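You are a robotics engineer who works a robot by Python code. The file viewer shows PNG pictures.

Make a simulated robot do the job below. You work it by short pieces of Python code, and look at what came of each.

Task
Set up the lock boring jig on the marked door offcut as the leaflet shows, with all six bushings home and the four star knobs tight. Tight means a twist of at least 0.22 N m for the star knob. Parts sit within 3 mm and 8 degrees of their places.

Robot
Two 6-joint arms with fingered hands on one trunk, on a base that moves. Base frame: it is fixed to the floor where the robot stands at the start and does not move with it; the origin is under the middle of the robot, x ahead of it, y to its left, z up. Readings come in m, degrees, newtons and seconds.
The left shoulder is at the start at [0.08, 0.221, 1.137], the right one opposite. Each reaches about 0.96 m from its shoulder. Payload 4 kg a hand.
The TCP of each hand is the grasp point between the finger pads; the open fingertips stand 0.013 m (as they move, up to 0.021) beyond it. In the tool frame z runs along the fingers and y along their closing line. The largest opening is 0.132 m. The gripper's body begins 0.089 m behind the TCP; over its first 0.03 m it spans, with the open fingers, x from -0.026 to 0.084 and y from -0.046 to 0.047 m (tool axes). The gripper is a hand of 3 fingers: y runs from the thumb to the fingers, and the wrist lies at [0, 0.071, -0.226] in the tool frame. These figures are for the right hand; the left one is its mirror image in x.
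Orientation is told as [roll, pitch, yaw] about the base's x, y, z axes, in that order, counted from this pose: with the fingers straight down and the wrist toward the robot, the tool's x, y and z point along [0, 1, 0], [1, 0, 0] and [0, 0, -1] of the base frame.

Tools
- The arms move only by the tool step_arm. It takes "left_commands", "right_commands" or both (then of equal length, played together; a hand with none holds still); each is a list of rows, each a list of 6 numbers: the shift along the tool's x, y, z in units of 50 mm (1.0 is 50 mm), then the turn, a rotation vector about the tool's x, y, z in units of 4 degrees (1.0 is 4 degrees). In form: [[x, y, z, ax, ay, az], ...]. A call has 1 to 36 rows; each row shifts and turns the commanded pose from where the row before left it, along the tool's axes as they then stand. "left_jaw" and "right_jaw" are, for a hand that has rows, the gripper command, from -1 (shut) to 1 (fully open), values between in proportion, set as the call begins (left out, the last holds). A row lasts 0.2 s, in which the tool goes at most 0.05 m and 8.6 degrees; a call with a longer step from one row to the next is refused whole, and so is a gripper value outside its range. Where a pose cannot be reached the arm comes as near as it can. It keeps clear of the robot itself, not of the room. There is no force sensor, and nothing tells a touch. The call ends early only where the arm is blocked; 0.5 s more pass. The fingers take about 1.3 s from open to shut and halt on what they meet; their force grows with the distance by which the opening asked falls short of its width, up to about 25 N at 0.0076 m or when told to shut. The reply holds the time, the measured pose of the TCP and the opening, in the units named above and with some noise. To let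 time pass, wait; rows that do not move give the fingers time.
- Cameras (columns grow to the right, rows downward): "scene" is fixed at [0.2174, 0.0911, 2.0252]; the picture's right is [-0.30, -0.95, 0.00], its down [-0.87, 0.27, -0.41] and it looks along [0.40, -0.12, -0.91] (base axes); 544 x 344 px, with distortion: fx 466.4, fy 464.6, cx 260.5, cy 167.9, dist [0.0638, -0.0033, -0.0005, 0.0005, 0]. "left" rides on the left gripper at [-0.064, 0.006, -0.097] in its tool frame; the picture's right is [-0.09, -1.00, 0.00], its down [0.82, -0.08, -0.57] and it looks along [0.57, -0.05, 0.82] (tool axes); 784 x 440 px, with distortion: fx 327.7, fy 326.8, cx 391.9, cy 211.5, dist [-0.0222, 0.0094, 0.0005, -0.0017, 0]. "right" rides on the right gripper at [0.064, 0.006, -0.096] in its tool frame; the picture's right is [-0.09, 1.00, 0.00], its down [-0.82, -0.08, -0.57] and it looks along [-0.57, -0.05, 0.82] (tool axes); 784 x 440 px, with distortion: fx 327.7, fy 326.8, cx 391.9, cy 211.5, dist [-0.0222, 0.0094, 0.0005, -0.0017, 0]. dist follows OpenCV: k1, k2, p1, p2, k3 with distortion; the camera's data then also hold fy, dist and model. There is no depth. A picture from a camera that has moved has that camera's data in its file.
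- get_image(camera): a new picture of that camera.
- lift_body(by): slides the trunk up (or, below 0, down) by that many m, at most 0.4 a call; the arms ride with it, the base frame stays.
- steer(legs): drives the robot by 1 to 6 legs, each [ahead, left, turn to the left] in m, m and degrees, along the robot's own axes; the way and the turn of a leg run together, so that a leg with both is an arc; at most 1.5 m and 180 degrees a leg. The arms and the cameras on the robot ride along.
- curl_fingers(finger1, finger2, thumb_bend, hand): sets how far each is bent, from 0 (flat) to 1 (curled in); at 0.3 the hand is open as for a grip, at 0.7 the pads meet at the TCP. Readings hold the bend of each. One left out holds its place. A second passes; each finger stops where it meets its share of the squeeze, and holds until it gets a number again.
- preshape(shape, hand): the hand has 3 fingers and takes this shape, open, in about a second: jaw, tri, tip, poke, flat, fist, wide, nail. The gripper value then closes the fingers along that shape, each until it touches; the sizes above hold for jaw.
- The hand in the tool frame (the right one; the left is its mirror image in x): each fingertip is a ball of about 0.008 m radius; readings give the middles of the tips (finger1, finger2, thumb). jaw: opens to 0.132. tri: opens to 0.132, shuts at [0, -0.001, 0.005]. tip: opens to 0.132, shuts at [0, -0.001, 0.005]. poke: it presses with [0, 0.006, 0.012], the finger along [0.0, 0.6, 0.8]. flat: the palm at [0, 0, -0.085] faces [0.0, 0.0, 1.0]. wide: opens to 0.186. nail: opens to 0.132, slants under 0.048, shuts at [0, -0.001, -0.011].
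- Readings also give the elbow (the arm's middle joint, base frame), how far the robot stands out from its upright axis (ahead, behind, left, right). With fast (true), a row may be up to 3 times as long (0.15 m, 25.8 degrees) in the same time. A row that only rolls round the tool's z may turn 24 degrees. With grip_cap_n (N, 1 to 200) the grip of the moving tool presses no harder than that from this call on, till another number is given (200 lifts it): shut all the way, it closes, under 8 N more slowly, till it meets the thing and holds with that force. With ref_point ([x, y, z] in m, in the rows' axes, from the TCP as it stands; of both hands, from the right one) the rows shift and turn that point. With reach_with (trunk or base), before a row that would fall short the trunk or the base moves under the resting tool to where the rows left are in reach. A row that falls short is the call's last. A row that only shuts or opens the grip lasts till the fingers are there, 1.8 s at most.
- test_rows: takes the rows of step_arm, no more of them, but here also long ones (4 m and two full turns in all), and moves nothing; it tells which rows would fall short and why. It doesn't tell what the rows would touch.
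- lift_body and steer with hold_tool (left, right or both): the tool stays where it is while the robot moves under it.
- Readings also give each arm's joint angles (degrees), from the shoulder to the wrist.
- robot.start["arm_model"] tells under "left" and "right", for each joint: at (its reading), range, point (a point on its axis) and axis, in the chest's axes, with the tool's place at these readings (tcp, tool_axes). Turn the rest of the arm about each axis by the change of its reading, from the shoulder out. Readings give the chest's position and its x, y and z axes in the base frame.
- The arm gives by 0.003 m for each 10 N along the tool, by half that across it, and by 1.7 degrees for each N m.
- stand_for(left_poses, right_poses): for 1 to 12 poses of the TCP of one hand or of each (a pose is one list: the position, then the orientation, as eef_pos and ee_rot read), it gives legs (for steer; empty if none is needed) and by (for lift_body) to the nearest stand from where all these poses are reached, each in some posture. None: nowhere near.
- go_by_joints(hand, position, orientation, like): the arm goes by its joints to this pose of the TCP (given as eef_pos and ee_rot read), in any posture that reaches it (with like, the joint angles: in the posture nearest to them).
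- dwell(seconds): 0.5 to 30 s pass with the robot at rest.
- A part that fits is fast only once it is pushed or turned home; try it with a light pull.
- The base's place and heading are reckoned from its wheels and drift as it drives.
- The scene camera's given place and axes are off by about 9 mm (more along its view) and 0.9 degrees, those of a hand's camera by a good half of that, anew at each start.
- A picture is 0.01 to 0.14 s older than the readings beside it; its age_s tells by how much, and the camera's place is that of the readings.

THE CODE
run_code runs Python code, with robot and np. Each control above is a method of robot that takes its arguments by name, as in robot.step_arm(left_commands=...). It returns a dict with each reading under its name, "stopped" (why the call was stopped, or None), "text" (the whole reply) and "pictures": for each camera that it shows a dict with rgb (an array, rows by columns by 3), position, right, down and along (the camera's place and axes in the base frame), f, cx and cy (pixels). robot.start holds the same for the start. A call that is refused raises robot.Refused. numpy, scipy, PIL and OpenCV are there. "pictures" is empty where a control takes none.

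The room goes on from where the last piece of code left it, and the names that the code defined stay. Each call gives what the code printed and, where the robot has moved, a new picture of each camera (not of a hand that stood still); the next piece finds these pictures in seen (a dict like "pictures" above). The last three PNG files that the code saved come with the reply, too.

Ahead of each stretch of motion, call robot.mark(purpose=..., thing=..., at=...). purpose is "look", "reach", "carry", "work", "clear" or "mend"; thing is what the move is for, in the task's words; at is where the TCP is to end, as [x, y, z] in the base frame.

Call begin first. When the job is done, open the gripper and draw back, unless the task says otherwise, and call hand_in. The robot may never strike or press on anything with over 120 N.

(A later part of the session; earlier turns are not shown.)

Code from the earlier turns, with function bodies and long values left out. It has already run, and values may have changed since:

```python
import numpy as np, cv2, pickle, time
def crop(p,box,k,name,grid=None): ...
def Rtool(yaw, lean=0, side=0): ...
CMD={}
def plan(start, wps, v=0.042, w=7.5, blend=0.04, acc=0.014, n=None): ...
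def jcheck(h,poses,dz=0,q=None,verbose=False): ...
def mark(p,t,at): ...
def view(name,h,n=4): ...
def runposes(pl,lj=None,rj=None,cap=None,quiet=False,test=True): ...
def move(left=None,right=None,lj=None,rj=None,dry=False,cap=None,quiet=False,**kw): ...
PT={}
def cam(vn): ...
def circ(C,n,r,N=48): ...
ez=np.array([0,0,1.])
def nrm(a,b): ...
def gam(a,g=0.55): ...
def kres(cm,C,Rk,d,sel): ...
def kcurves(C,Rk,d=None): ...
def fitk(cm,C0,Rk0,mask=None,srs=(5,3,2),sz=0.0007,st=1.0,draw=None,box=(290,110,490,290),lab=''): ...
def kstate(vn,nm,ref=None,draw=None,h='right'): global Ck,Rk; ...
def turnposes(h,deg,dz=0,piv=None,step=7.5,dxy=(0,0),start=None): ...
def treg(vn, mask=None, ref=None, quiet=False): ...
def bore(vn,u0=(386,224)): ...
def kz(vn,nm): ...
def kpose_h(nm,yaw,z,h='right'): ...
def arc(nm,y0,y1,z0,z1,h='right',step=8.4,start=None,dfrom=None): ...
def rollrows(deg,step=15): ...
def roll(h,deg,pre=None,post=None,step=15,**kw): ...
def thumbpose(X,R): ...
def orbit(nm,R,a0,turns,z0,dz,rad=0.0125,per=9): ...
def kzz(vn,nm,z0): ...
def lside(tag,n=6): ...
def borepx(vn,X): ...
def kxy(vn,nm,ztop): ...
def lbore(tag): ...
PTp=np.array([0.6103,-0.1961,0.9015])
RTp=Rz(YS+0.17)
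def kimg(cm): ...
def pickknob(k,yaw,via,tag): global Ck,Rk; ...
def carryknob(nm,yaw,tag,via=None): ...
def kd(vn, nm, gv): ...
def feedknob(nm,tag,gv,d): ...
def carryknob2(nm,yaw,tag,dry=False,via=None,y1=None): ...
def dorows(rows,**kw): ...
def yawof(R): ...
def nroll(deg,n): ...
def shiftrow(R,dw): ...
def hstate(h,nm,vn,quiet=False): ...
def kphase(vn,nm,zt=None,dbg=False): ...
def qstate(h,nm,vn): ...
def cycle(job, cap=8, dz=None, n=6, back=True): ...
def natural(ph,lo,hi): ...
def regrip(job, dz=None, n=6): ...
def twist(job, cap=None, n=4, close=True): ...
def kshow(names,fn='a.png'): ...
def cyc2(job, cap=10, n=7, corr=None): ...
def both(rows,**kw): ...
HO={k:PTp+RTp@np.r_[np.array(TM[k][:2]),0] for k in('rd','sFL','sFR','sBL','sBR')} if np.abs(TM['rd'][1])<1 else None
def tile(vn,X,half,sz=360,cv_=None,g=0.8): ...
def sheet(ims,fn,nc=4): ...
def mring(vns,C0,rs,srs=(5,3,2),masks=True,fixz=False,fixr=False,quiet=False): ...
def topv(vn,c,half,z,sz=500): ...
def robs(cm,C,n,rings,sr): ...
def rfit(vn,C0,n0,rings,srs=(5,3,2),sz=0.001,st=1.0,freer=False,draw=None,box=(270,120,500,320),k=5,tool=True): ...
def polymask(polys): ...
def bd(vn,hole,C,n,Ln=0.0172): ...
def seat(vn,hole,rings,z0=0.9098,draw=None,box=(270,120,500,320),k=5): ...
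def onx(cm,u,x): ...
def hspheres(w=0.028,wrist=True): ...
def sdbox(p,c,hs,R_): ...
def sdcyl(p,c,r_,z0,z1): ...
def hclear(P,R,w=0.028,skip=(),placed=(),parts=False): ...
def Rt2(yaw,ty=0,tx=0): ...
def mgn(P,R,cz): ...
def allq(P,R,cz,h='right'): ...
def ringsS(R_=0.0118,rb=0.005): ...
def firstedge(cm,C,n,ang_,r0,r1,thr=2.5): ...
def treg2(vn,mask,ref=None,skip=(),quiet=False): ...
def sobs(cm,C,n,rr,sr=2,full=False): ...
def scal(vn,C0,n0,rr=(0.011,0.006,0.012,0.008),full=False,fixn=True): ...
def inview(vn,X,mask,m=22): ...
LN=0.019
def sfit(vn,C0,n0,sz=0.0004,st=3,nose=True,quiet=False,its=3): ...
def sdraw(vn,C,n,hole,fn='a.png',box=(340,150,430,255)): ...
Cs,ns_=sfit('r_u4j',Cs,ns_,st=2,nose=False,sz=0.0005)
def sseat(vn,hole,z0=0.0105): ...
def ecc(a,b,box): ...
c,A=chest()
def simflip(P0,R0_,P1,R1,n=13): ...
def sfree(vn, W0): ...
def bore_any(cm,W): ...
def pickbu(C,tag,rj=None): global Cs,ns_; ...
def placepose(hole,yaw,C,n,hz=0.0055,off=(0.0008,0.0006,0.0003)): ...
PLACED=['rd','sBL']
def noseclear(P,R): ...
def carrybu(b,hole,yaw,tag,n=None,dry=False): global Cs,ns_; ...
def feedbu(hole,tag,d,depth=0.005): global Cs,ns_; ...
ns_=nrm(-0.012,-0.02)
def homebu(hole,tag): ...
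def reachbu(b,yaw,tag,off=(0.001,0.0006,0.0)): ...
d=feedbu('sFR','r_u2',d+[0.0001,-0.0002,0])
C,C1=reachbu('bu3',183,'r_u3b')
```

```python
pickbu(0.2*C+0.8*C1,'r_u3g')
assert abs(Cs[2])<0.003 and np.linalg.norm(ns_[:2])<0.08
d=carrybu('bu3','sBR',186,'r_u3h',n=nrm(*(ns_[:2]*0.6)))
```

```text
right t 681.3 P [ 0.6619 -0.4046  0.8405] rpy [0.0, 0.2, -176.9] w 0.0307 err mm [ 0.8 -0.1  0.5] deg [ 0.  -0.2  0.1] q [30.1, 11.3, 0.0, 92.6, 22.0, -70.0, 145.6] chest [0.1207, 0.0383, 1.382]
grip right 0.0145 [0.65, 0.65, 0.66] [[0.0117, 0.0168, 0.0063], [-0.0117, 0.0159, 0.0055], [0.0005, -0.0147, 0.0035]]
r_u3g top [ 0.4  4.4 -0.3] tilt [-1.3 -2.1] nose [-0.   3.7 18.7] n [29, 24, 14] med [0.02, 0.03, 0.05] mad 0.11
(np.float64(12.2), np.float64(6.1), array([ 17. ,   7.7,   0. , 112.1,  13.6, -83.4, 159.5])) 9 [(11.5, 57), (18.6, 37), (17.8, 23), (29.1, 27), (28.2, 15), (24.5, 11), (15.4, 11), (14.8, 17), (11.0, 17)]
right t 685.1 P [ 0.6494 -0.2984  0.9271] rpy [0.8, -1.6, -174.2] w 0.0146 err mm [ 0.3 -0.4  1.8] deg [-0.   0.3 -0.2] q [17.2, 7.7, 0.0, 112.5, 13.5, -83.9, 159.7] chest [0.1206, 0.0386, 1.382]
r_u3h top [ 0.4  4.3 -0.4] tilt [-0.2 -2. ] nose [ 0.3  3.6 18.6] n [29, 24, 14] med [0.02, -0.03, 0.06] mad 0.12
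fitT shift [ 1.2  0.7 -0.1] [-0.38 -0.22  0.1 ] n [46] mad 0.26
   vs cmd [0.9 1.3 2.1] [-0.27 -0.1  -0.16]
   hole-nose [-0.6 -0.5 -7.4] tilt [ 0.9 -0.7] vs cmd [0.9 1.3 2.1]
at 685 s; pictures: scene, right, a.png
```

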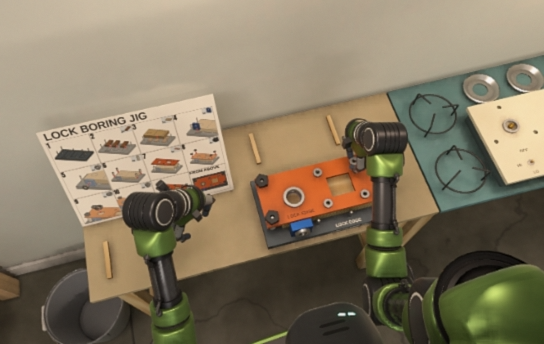

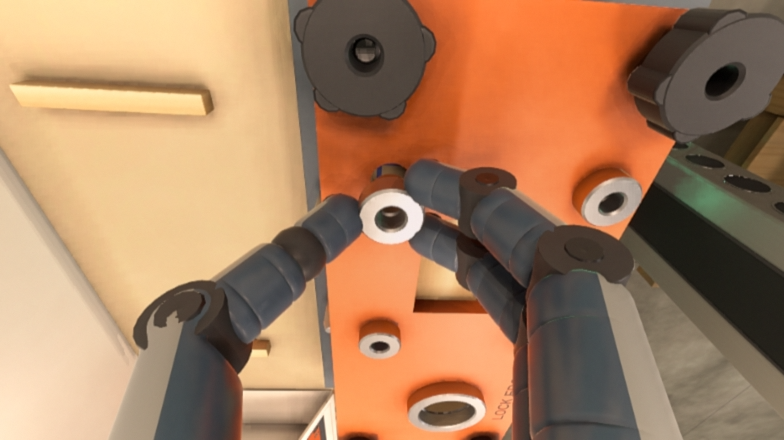

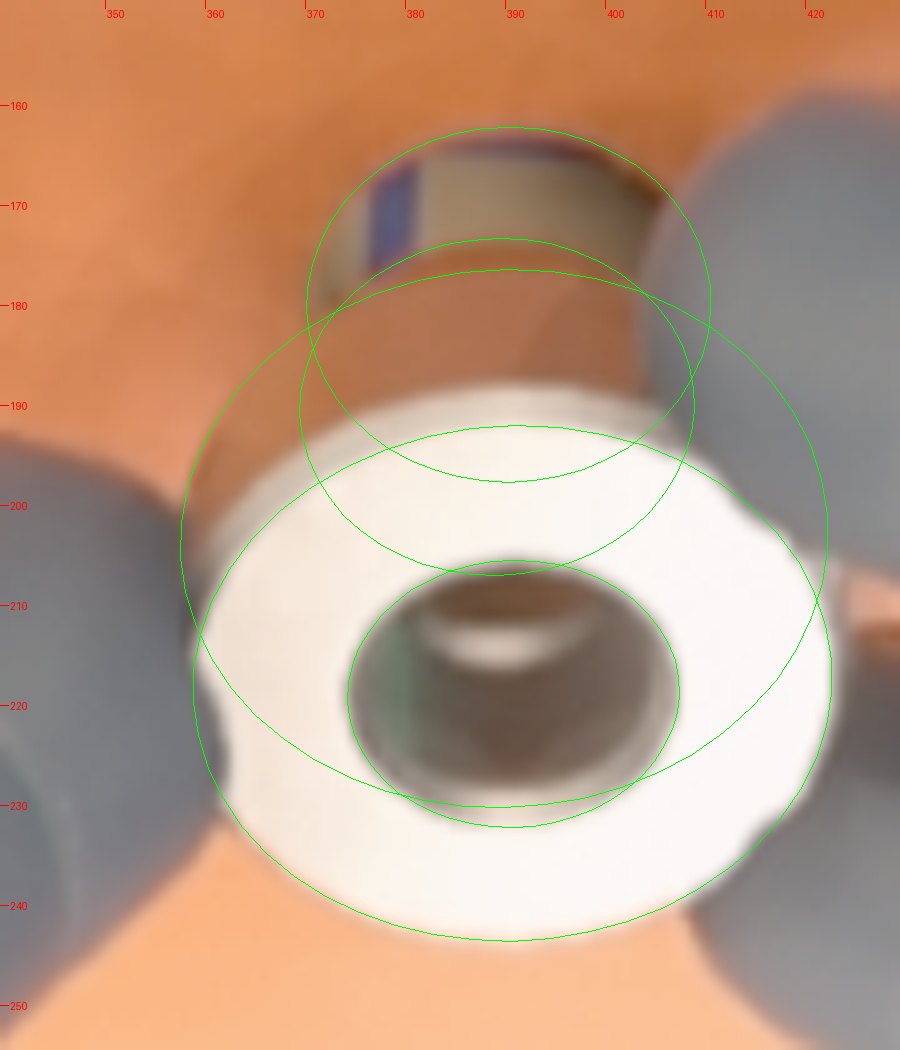

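```python
ns_=nrm(-0.01,-0.025);d=bd('r_u3h','sBR',Cs,ns_,LN)
d=feedbu('sBR','r_u3',d+[0,0.0001,0.0003])
```

```text
hole-nose [-0.4 -0.6 -7.4] tilt [ 0.3 -0.5] vs cmd [0.9 1.3 2.1]
track r_u3i 96 mad px 0.35 moved [-0.3 -1.9 -6.3] cmd [-0.3 -0.4 -4.9] rot [ 0.15 -0.03 -0.04]
r_u3i top [ 0.4  4.3 -0.4] tilt [-0.5 -1.5] nose [ 0.3  3.8 18.6] n [29, 24, 14] med [-0.04, -0.0, 0.16] mad 0.12
   hole-nose [-0.1  1.3 -1.1] tilt [ 0.3 -0.4] vs cmd [ 1.  -0.2  0.7]
track r_u3j 90 mad px 0.22 moved [ 0.3  0.8 -4.9] cmd [-0.1  1.  -4.3] rot [ 0.04  0.06 -0.01]
r_u3j top [ 0.2  4.4 -0.3] tilt [-0.6 -1.3] nose [ 0.   4.  18.7] n [29, 24, 14] med [0.03, -0.03, -0.1] mad 0.11
   hole-nose [-0.2  0.3  3.8] tilt [ 0.1 -0.3] vs cmd [ 1.4 -0.4  0.1]
right t 687.4 P [ 0.6494 -0.2976  0.9162] rpy [0.7, -1.6, -174.2] w 0.0147 err mm [ 0.7 -0.2  0.1] deg [ 0.1  0.3 -0.2] q [17.3, 7.2, 0.0, 111.4, 13.6, -82.3, 159.2] chest [0.1207, 0.0385, 1.3819]
[[0.0118, 0.017, 0.005], [-0.0117, 0.0159, 0.0055], [0.0005, -0.0147, 0.0035]]
at 687 s; pictures: scene, right, a.png
```

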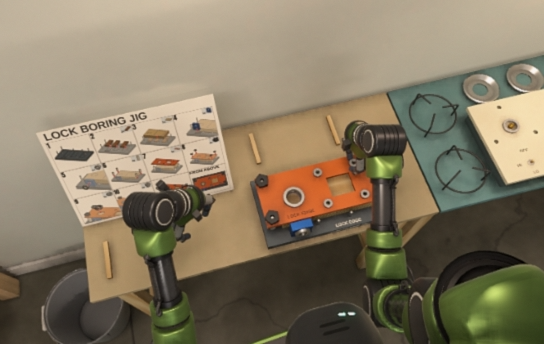

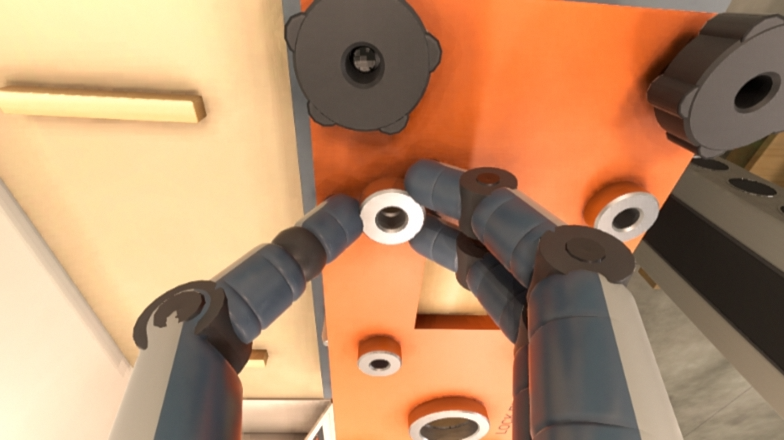

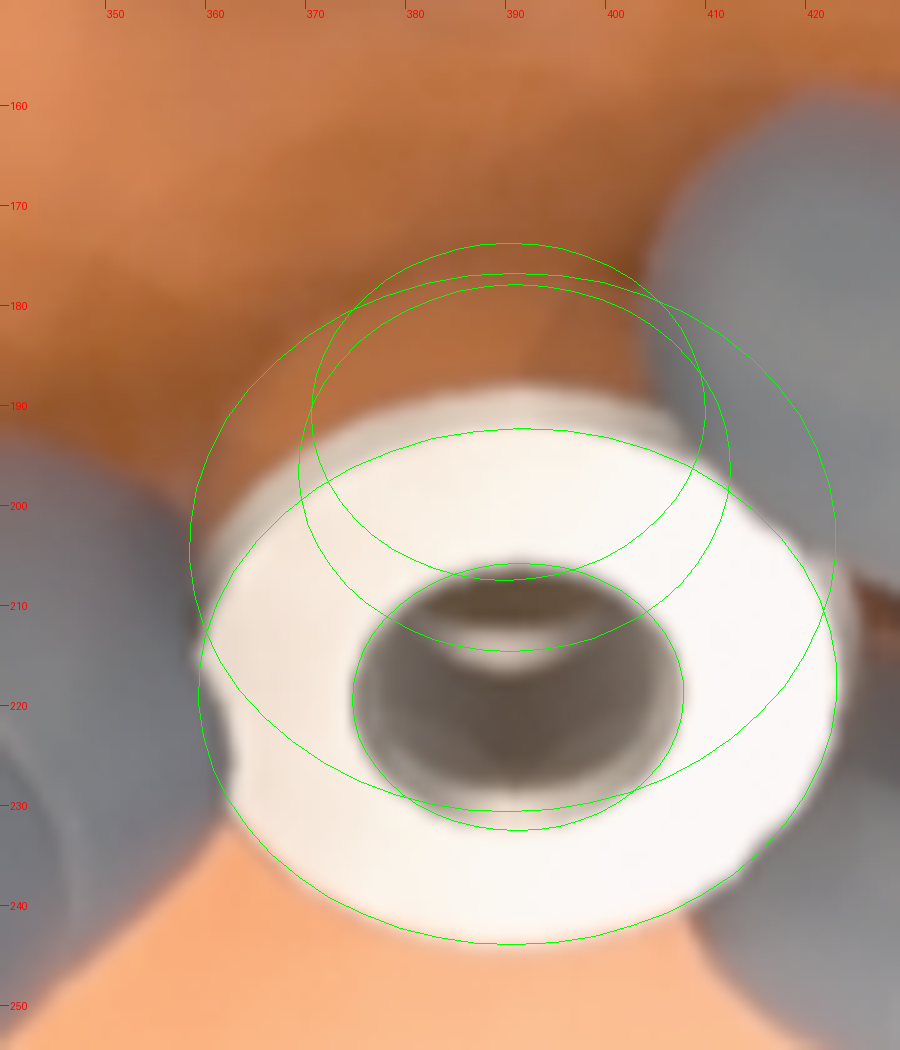

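```python
homebu('sBR','r_u3')
print({k:PT[k].round(4).tolist() for k in PT if k.startswith('bl') or k=='eb'})
Xe=np.array([0.525,-0.111,0.87])
sheet([tile(v,Xe,0.045,sz=480,g=0.7) for v in('r_g5','r_u2k','r_u1a','r_u1k','l_b36','l_a35')],'a.png',3)
```

```text
r_u3k sBR on axis: height 11.2 side -0.1 mad 0.18
right t 692.1 P [ 0.6475 -0.298   0.9253] rpy [0.4, 0.1, -174.3] w 0.0039 err mm [-0.5 -0.2  8.2] deg [-0.4 -0.1 -0.3] q [17.9, 6.9, 0.0, 112.5, 14.8, -82.1, 159.1] chest [0.1184, 0.0398, 1.3826]
{'blBL': [0.8582, -0.4502, 0.8848], 'blBR': [0.8547, -0.5053, 0.8848], 'blFL': [0.8369, -0.4489, 0.8848], 'blFR': [0.8339, -0.5041, 0.8847], 'eb': [0.7259, -0.474, 0.8479], 'blFLb': [0.8369, -0.4489, 0.8216], 'blFRb': [0.8339, -0.5041, 0.8216]}
at 692 s; pictures: scene, right, a.png
```

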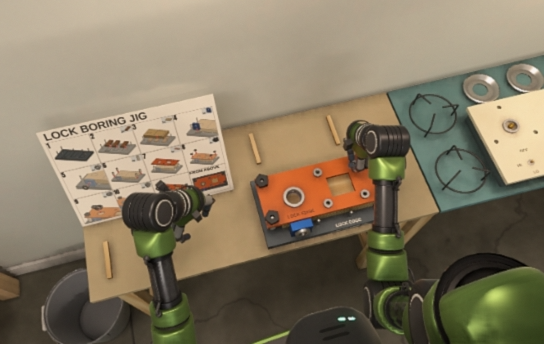

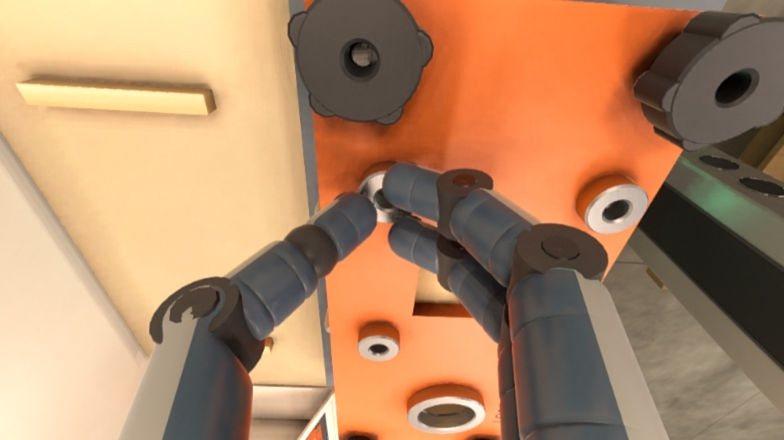

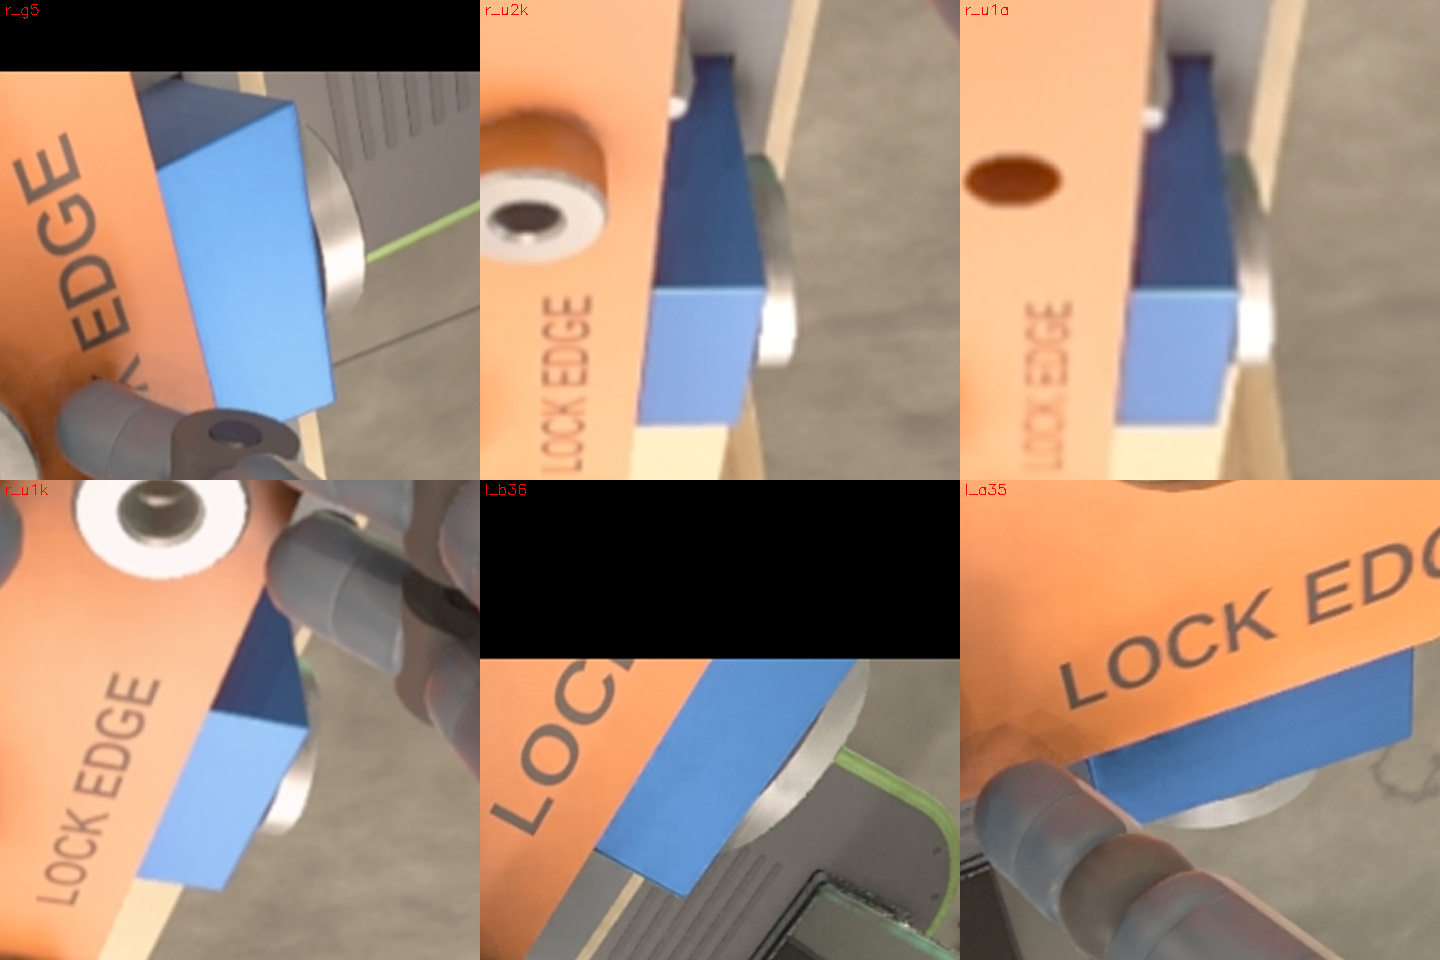

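```python
P,R=CMD['right']
Pe=np.array([0.50,-0.36,1.01]);Re=Rtool(186)
mark('clear','small bushing',Pe)
print(jcheck('right',plan((P+[0,0,0.022],R),[(P+[0,0,0.05],R),(Pe,Re)],blend=0.03)))
for x_,z_ in((0.50,1.01),(0.52,1.0),(0.53,0.99),(0.54,1.0)): print(x_,z_,allq(np.array([x_,-0.36,z_]),Re,c[2]))
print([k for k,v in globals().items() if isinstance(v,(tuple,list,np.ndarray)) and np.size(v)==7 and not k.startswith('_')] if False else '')
for k,v in list(globals().items()):
    try:
        if isinstance(v,(tuple,list,np.ndarray)) and len(v)==7 and np.ndim(v)==1 and np.max(np.abs(v))<0.1: print(k,v)
    except Exception: pass
```

```text
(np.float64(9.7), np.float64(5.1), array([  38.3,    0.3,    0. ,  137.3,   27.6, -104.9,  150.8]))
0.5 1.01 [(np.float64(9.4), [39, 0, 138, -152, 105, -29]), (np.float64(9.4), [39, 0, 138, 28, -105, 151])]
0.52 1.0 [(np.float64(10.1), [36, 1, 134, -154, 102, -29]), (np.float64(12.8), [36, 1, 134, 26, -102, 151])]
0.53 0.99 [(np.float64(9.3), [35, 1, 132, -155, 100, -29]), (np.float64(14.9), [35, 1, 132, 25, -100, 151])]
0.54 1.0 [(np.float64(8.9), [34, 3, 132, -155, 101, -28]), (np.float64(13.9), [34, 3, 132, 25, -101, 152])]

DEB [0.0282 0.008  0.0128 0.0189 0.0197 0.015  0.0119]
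at 692 s; pictures: none, as the robot has not moved
```

```python
Pe=np.array([0.513,-0.36,1.005]);mark('clear','small bushing',Pe)
move(right=[(P+[0,0,0.03],R)],quiet=True)
pl=plan(CMD['right'],[(P+[-0.01,0,0.06],R),(Pe,Re)],blend=0.03)
runposes({'right':pl,'left':[CMD['left']]*len(pl)},rj=0.6,lj=0.6)
view('r_end','right',8);view('l_end','left',6)
mkE=polymask([[(0,440),(0,330),(100,250),(200,185),(270,195),(270,260),(170,370),(170,440)],[(490,150),(620,150),(784,250),(784,440),(560,440),(560,300),(490,250)]])
treg2('r_end',mkE,skip=PLACED)
for k in('sFL','sFR','sBL','sBR'): sseat('r_end',k)
```

```text
right t 695.1 P [ 0.5135 -0.362   1.0048] rpy [0.1, 0.1, -174.2] w 0.104 err mm [ 0.5 -2.  -0.2] deg [-0.1 -0.1 -0.2] q [37.4, 1.1, 0.0, 135.6, 26.8, -103.5, 150.9] chest [0.1187, 0.0388, 1.3828]
left t 695.1 P [0.5915 0.1435 0.9841] rpy [0.2, 0.3, 117.7] w 0.1059 err mm [1.5 3.5 1.5] deg [-0.4  0.  -0.3] q [-8.4, 6.5, 0.0, 124.7, 32.5, -102.4, 141.5] chest [0.1187, 0.0388, 1.3828]
fitT shift [-1.1  1.4  0.6] [ 0.17 -0.06 -0.12] n [83] mad 0.14
   vs cmd [ 2.  -1.8  0.5] [-0.18  0.09 -0.33]
r_end sFL on axis: height 10.5 side -0.2 mad 0.36
r_end sFR on axis: height 10.6 side -0.2 mad 0.3
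r_end sBL on axis: height 10.2 side -0.9 mad 0.36
r_end sBR on axis: height 8.5 side -0.6 mad 0.8
at 695 s; pictures: scene, right, left
```

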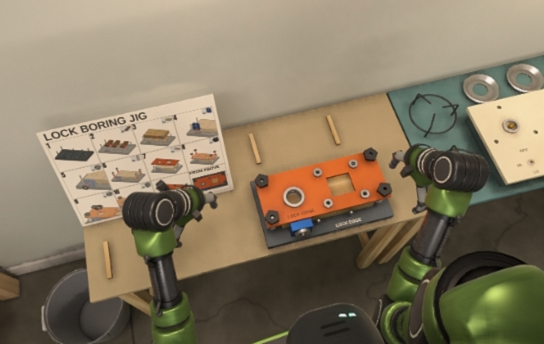

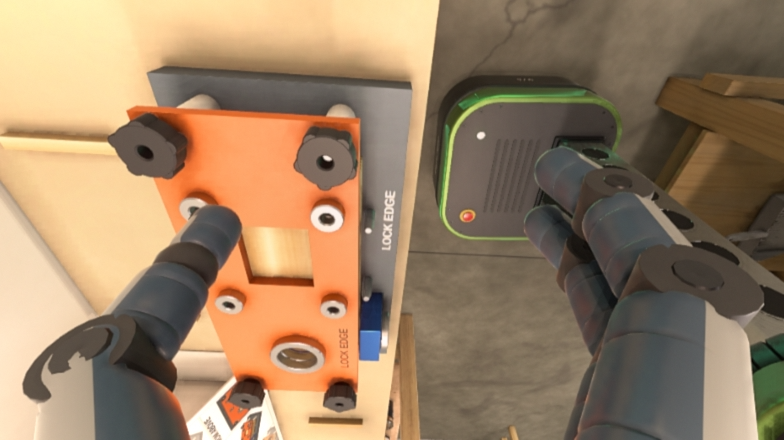

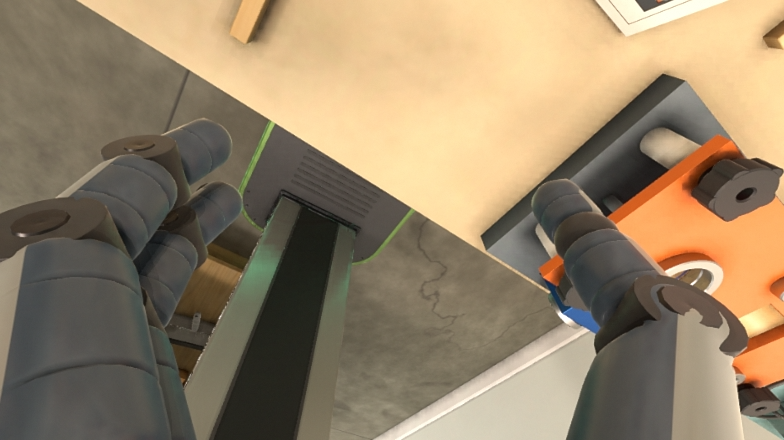

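```python
ims=[]
for k in('sFL','sFR','sBL','sBR'):
    ims.append(tile('r_end',HO[k]+[0,0,0.005],0.02,sz=400,g=0.7,cv_=[circ(HO[k]+[0,0,0.010],ez,0.011),circ(HO[k]+[0,0,0.010],ez,0.0058),circ(HO[k]+[0,0,0.001],ez,0.012)]))
k='sBR';ims.append(tile('r_u3p',HO[k]+[0,0,0.005],0.02,sz=400,g=0.7,cv_=None))
k='rd';ims.append(tile('r_end',HO[k]+[0,0,0.005],0.04,sz=400,g=0.7,cv_=[circ(HO[k]+[0,0,0.010],ez,0.027),circ(HO[k]+[0,0,0.001],ez,0.028)]))
ims.append(tile('r_end',np.array([0.522,-0.111,0.868]),0.04,sz=400,g=0.6))
ims.append(tile('l_end',np.array([0.522,-0.111,0.868]),0.05,sz=400,g=0.6))
sheet(ims,'a.png',4)
cm=cam('r_end');crop(dict(cm,rgb=gam(cm['rgb'],0.6)),(350,285,400,370),12,'b.png',5)
print(cm['position'],(RTp.T@(cm['position']-PTp)))
sc=robot.get_image(camera='scene')['pictures']['scene'];crop(sc,(230,110,430,260),6,'c.png')
```

```text
[ 0.5109 -0.43    1.0968] [-0.0859 -0.2392  0.1953]
at 695 s; pictures: a.png, b.png, c.png
```

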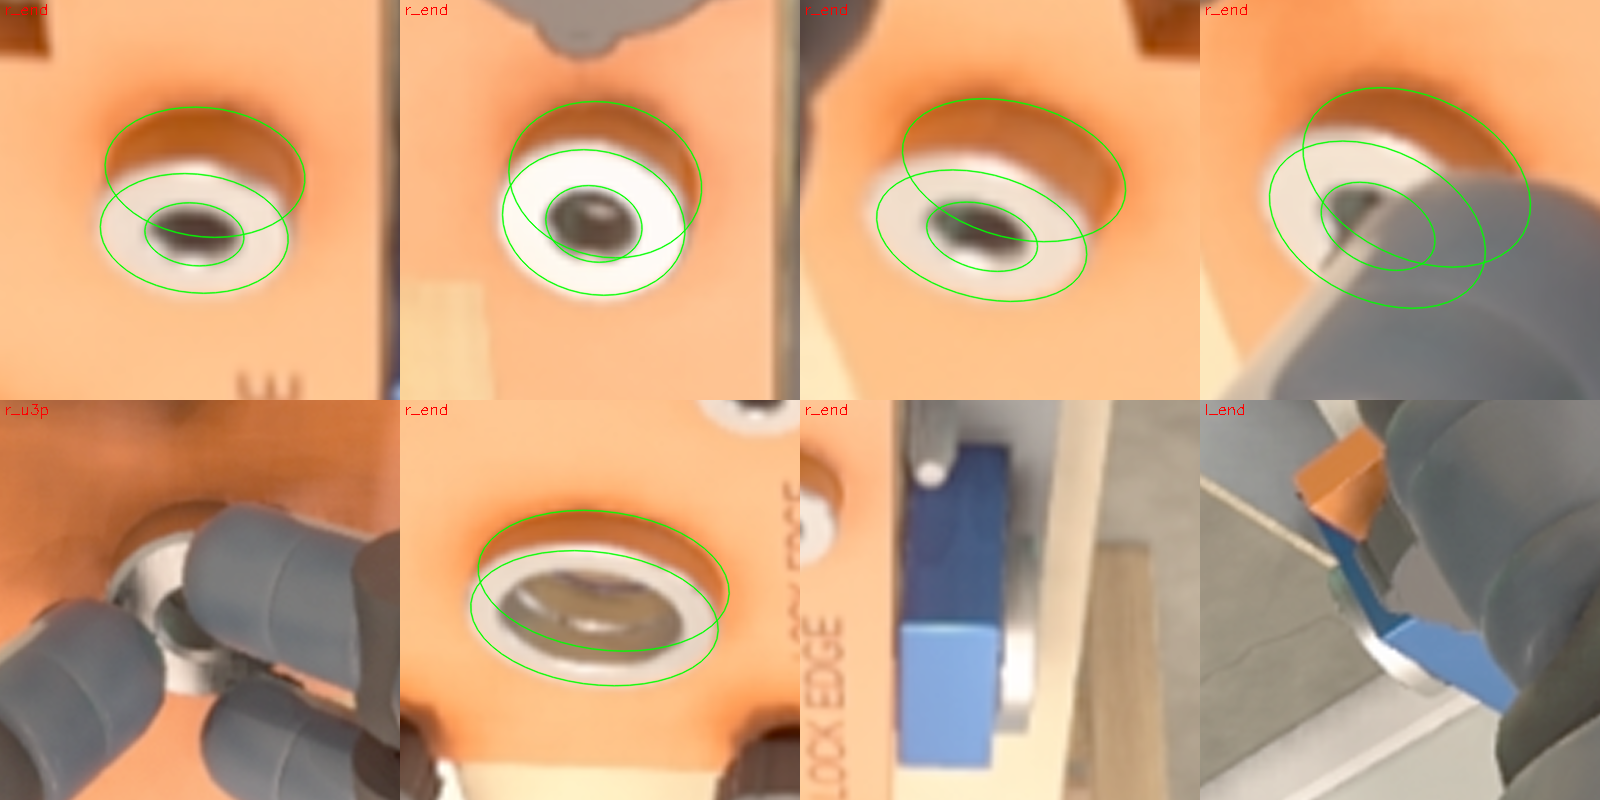

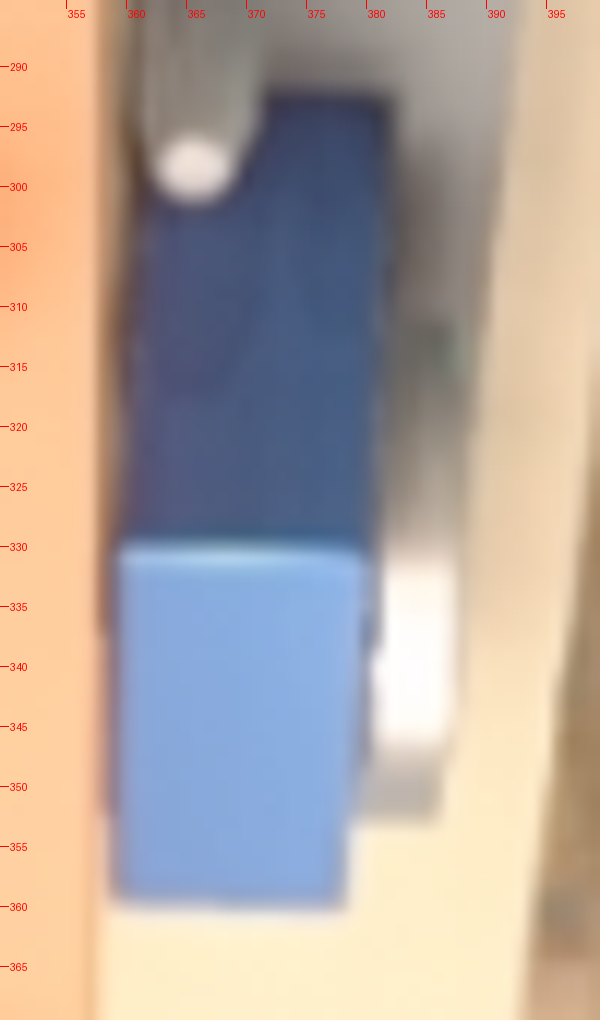

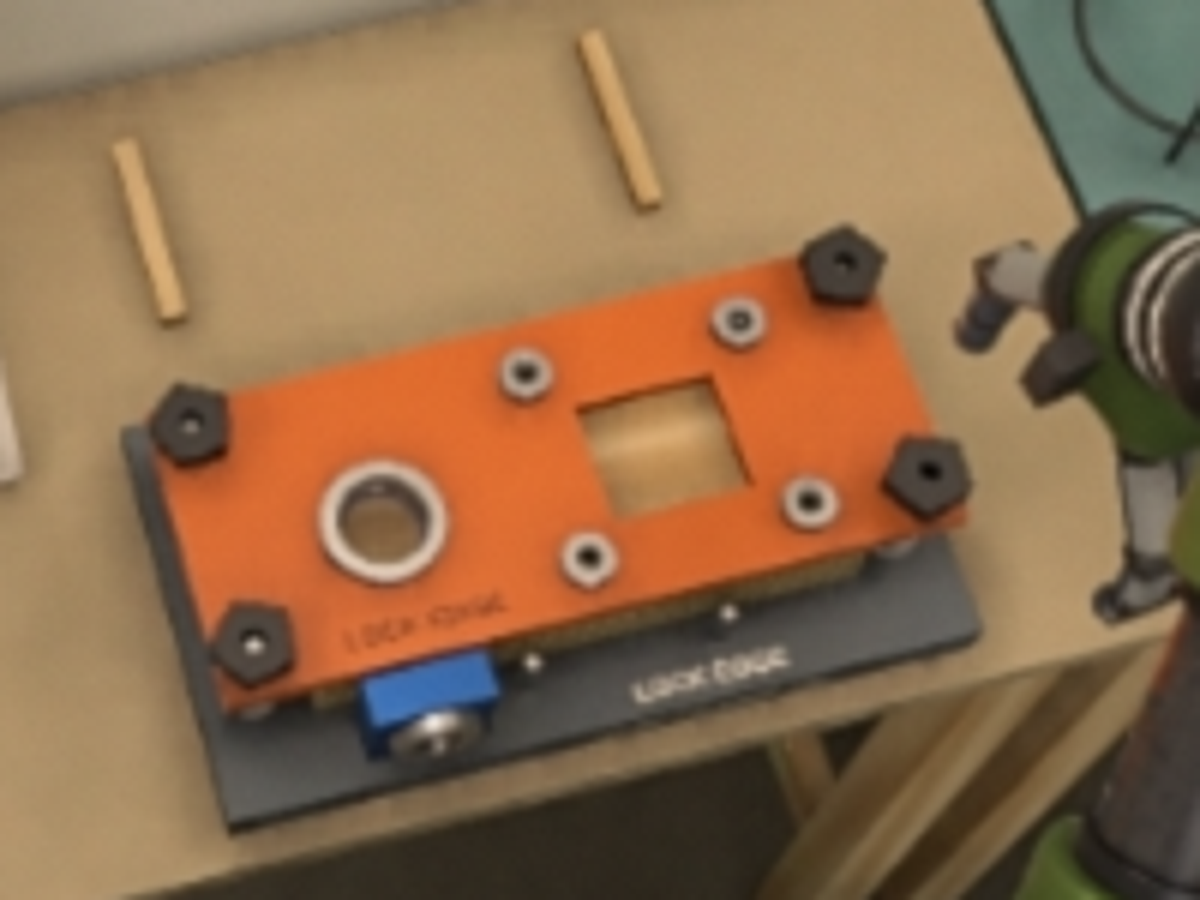

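Request:
hand_in()

```text
Handed in.
```

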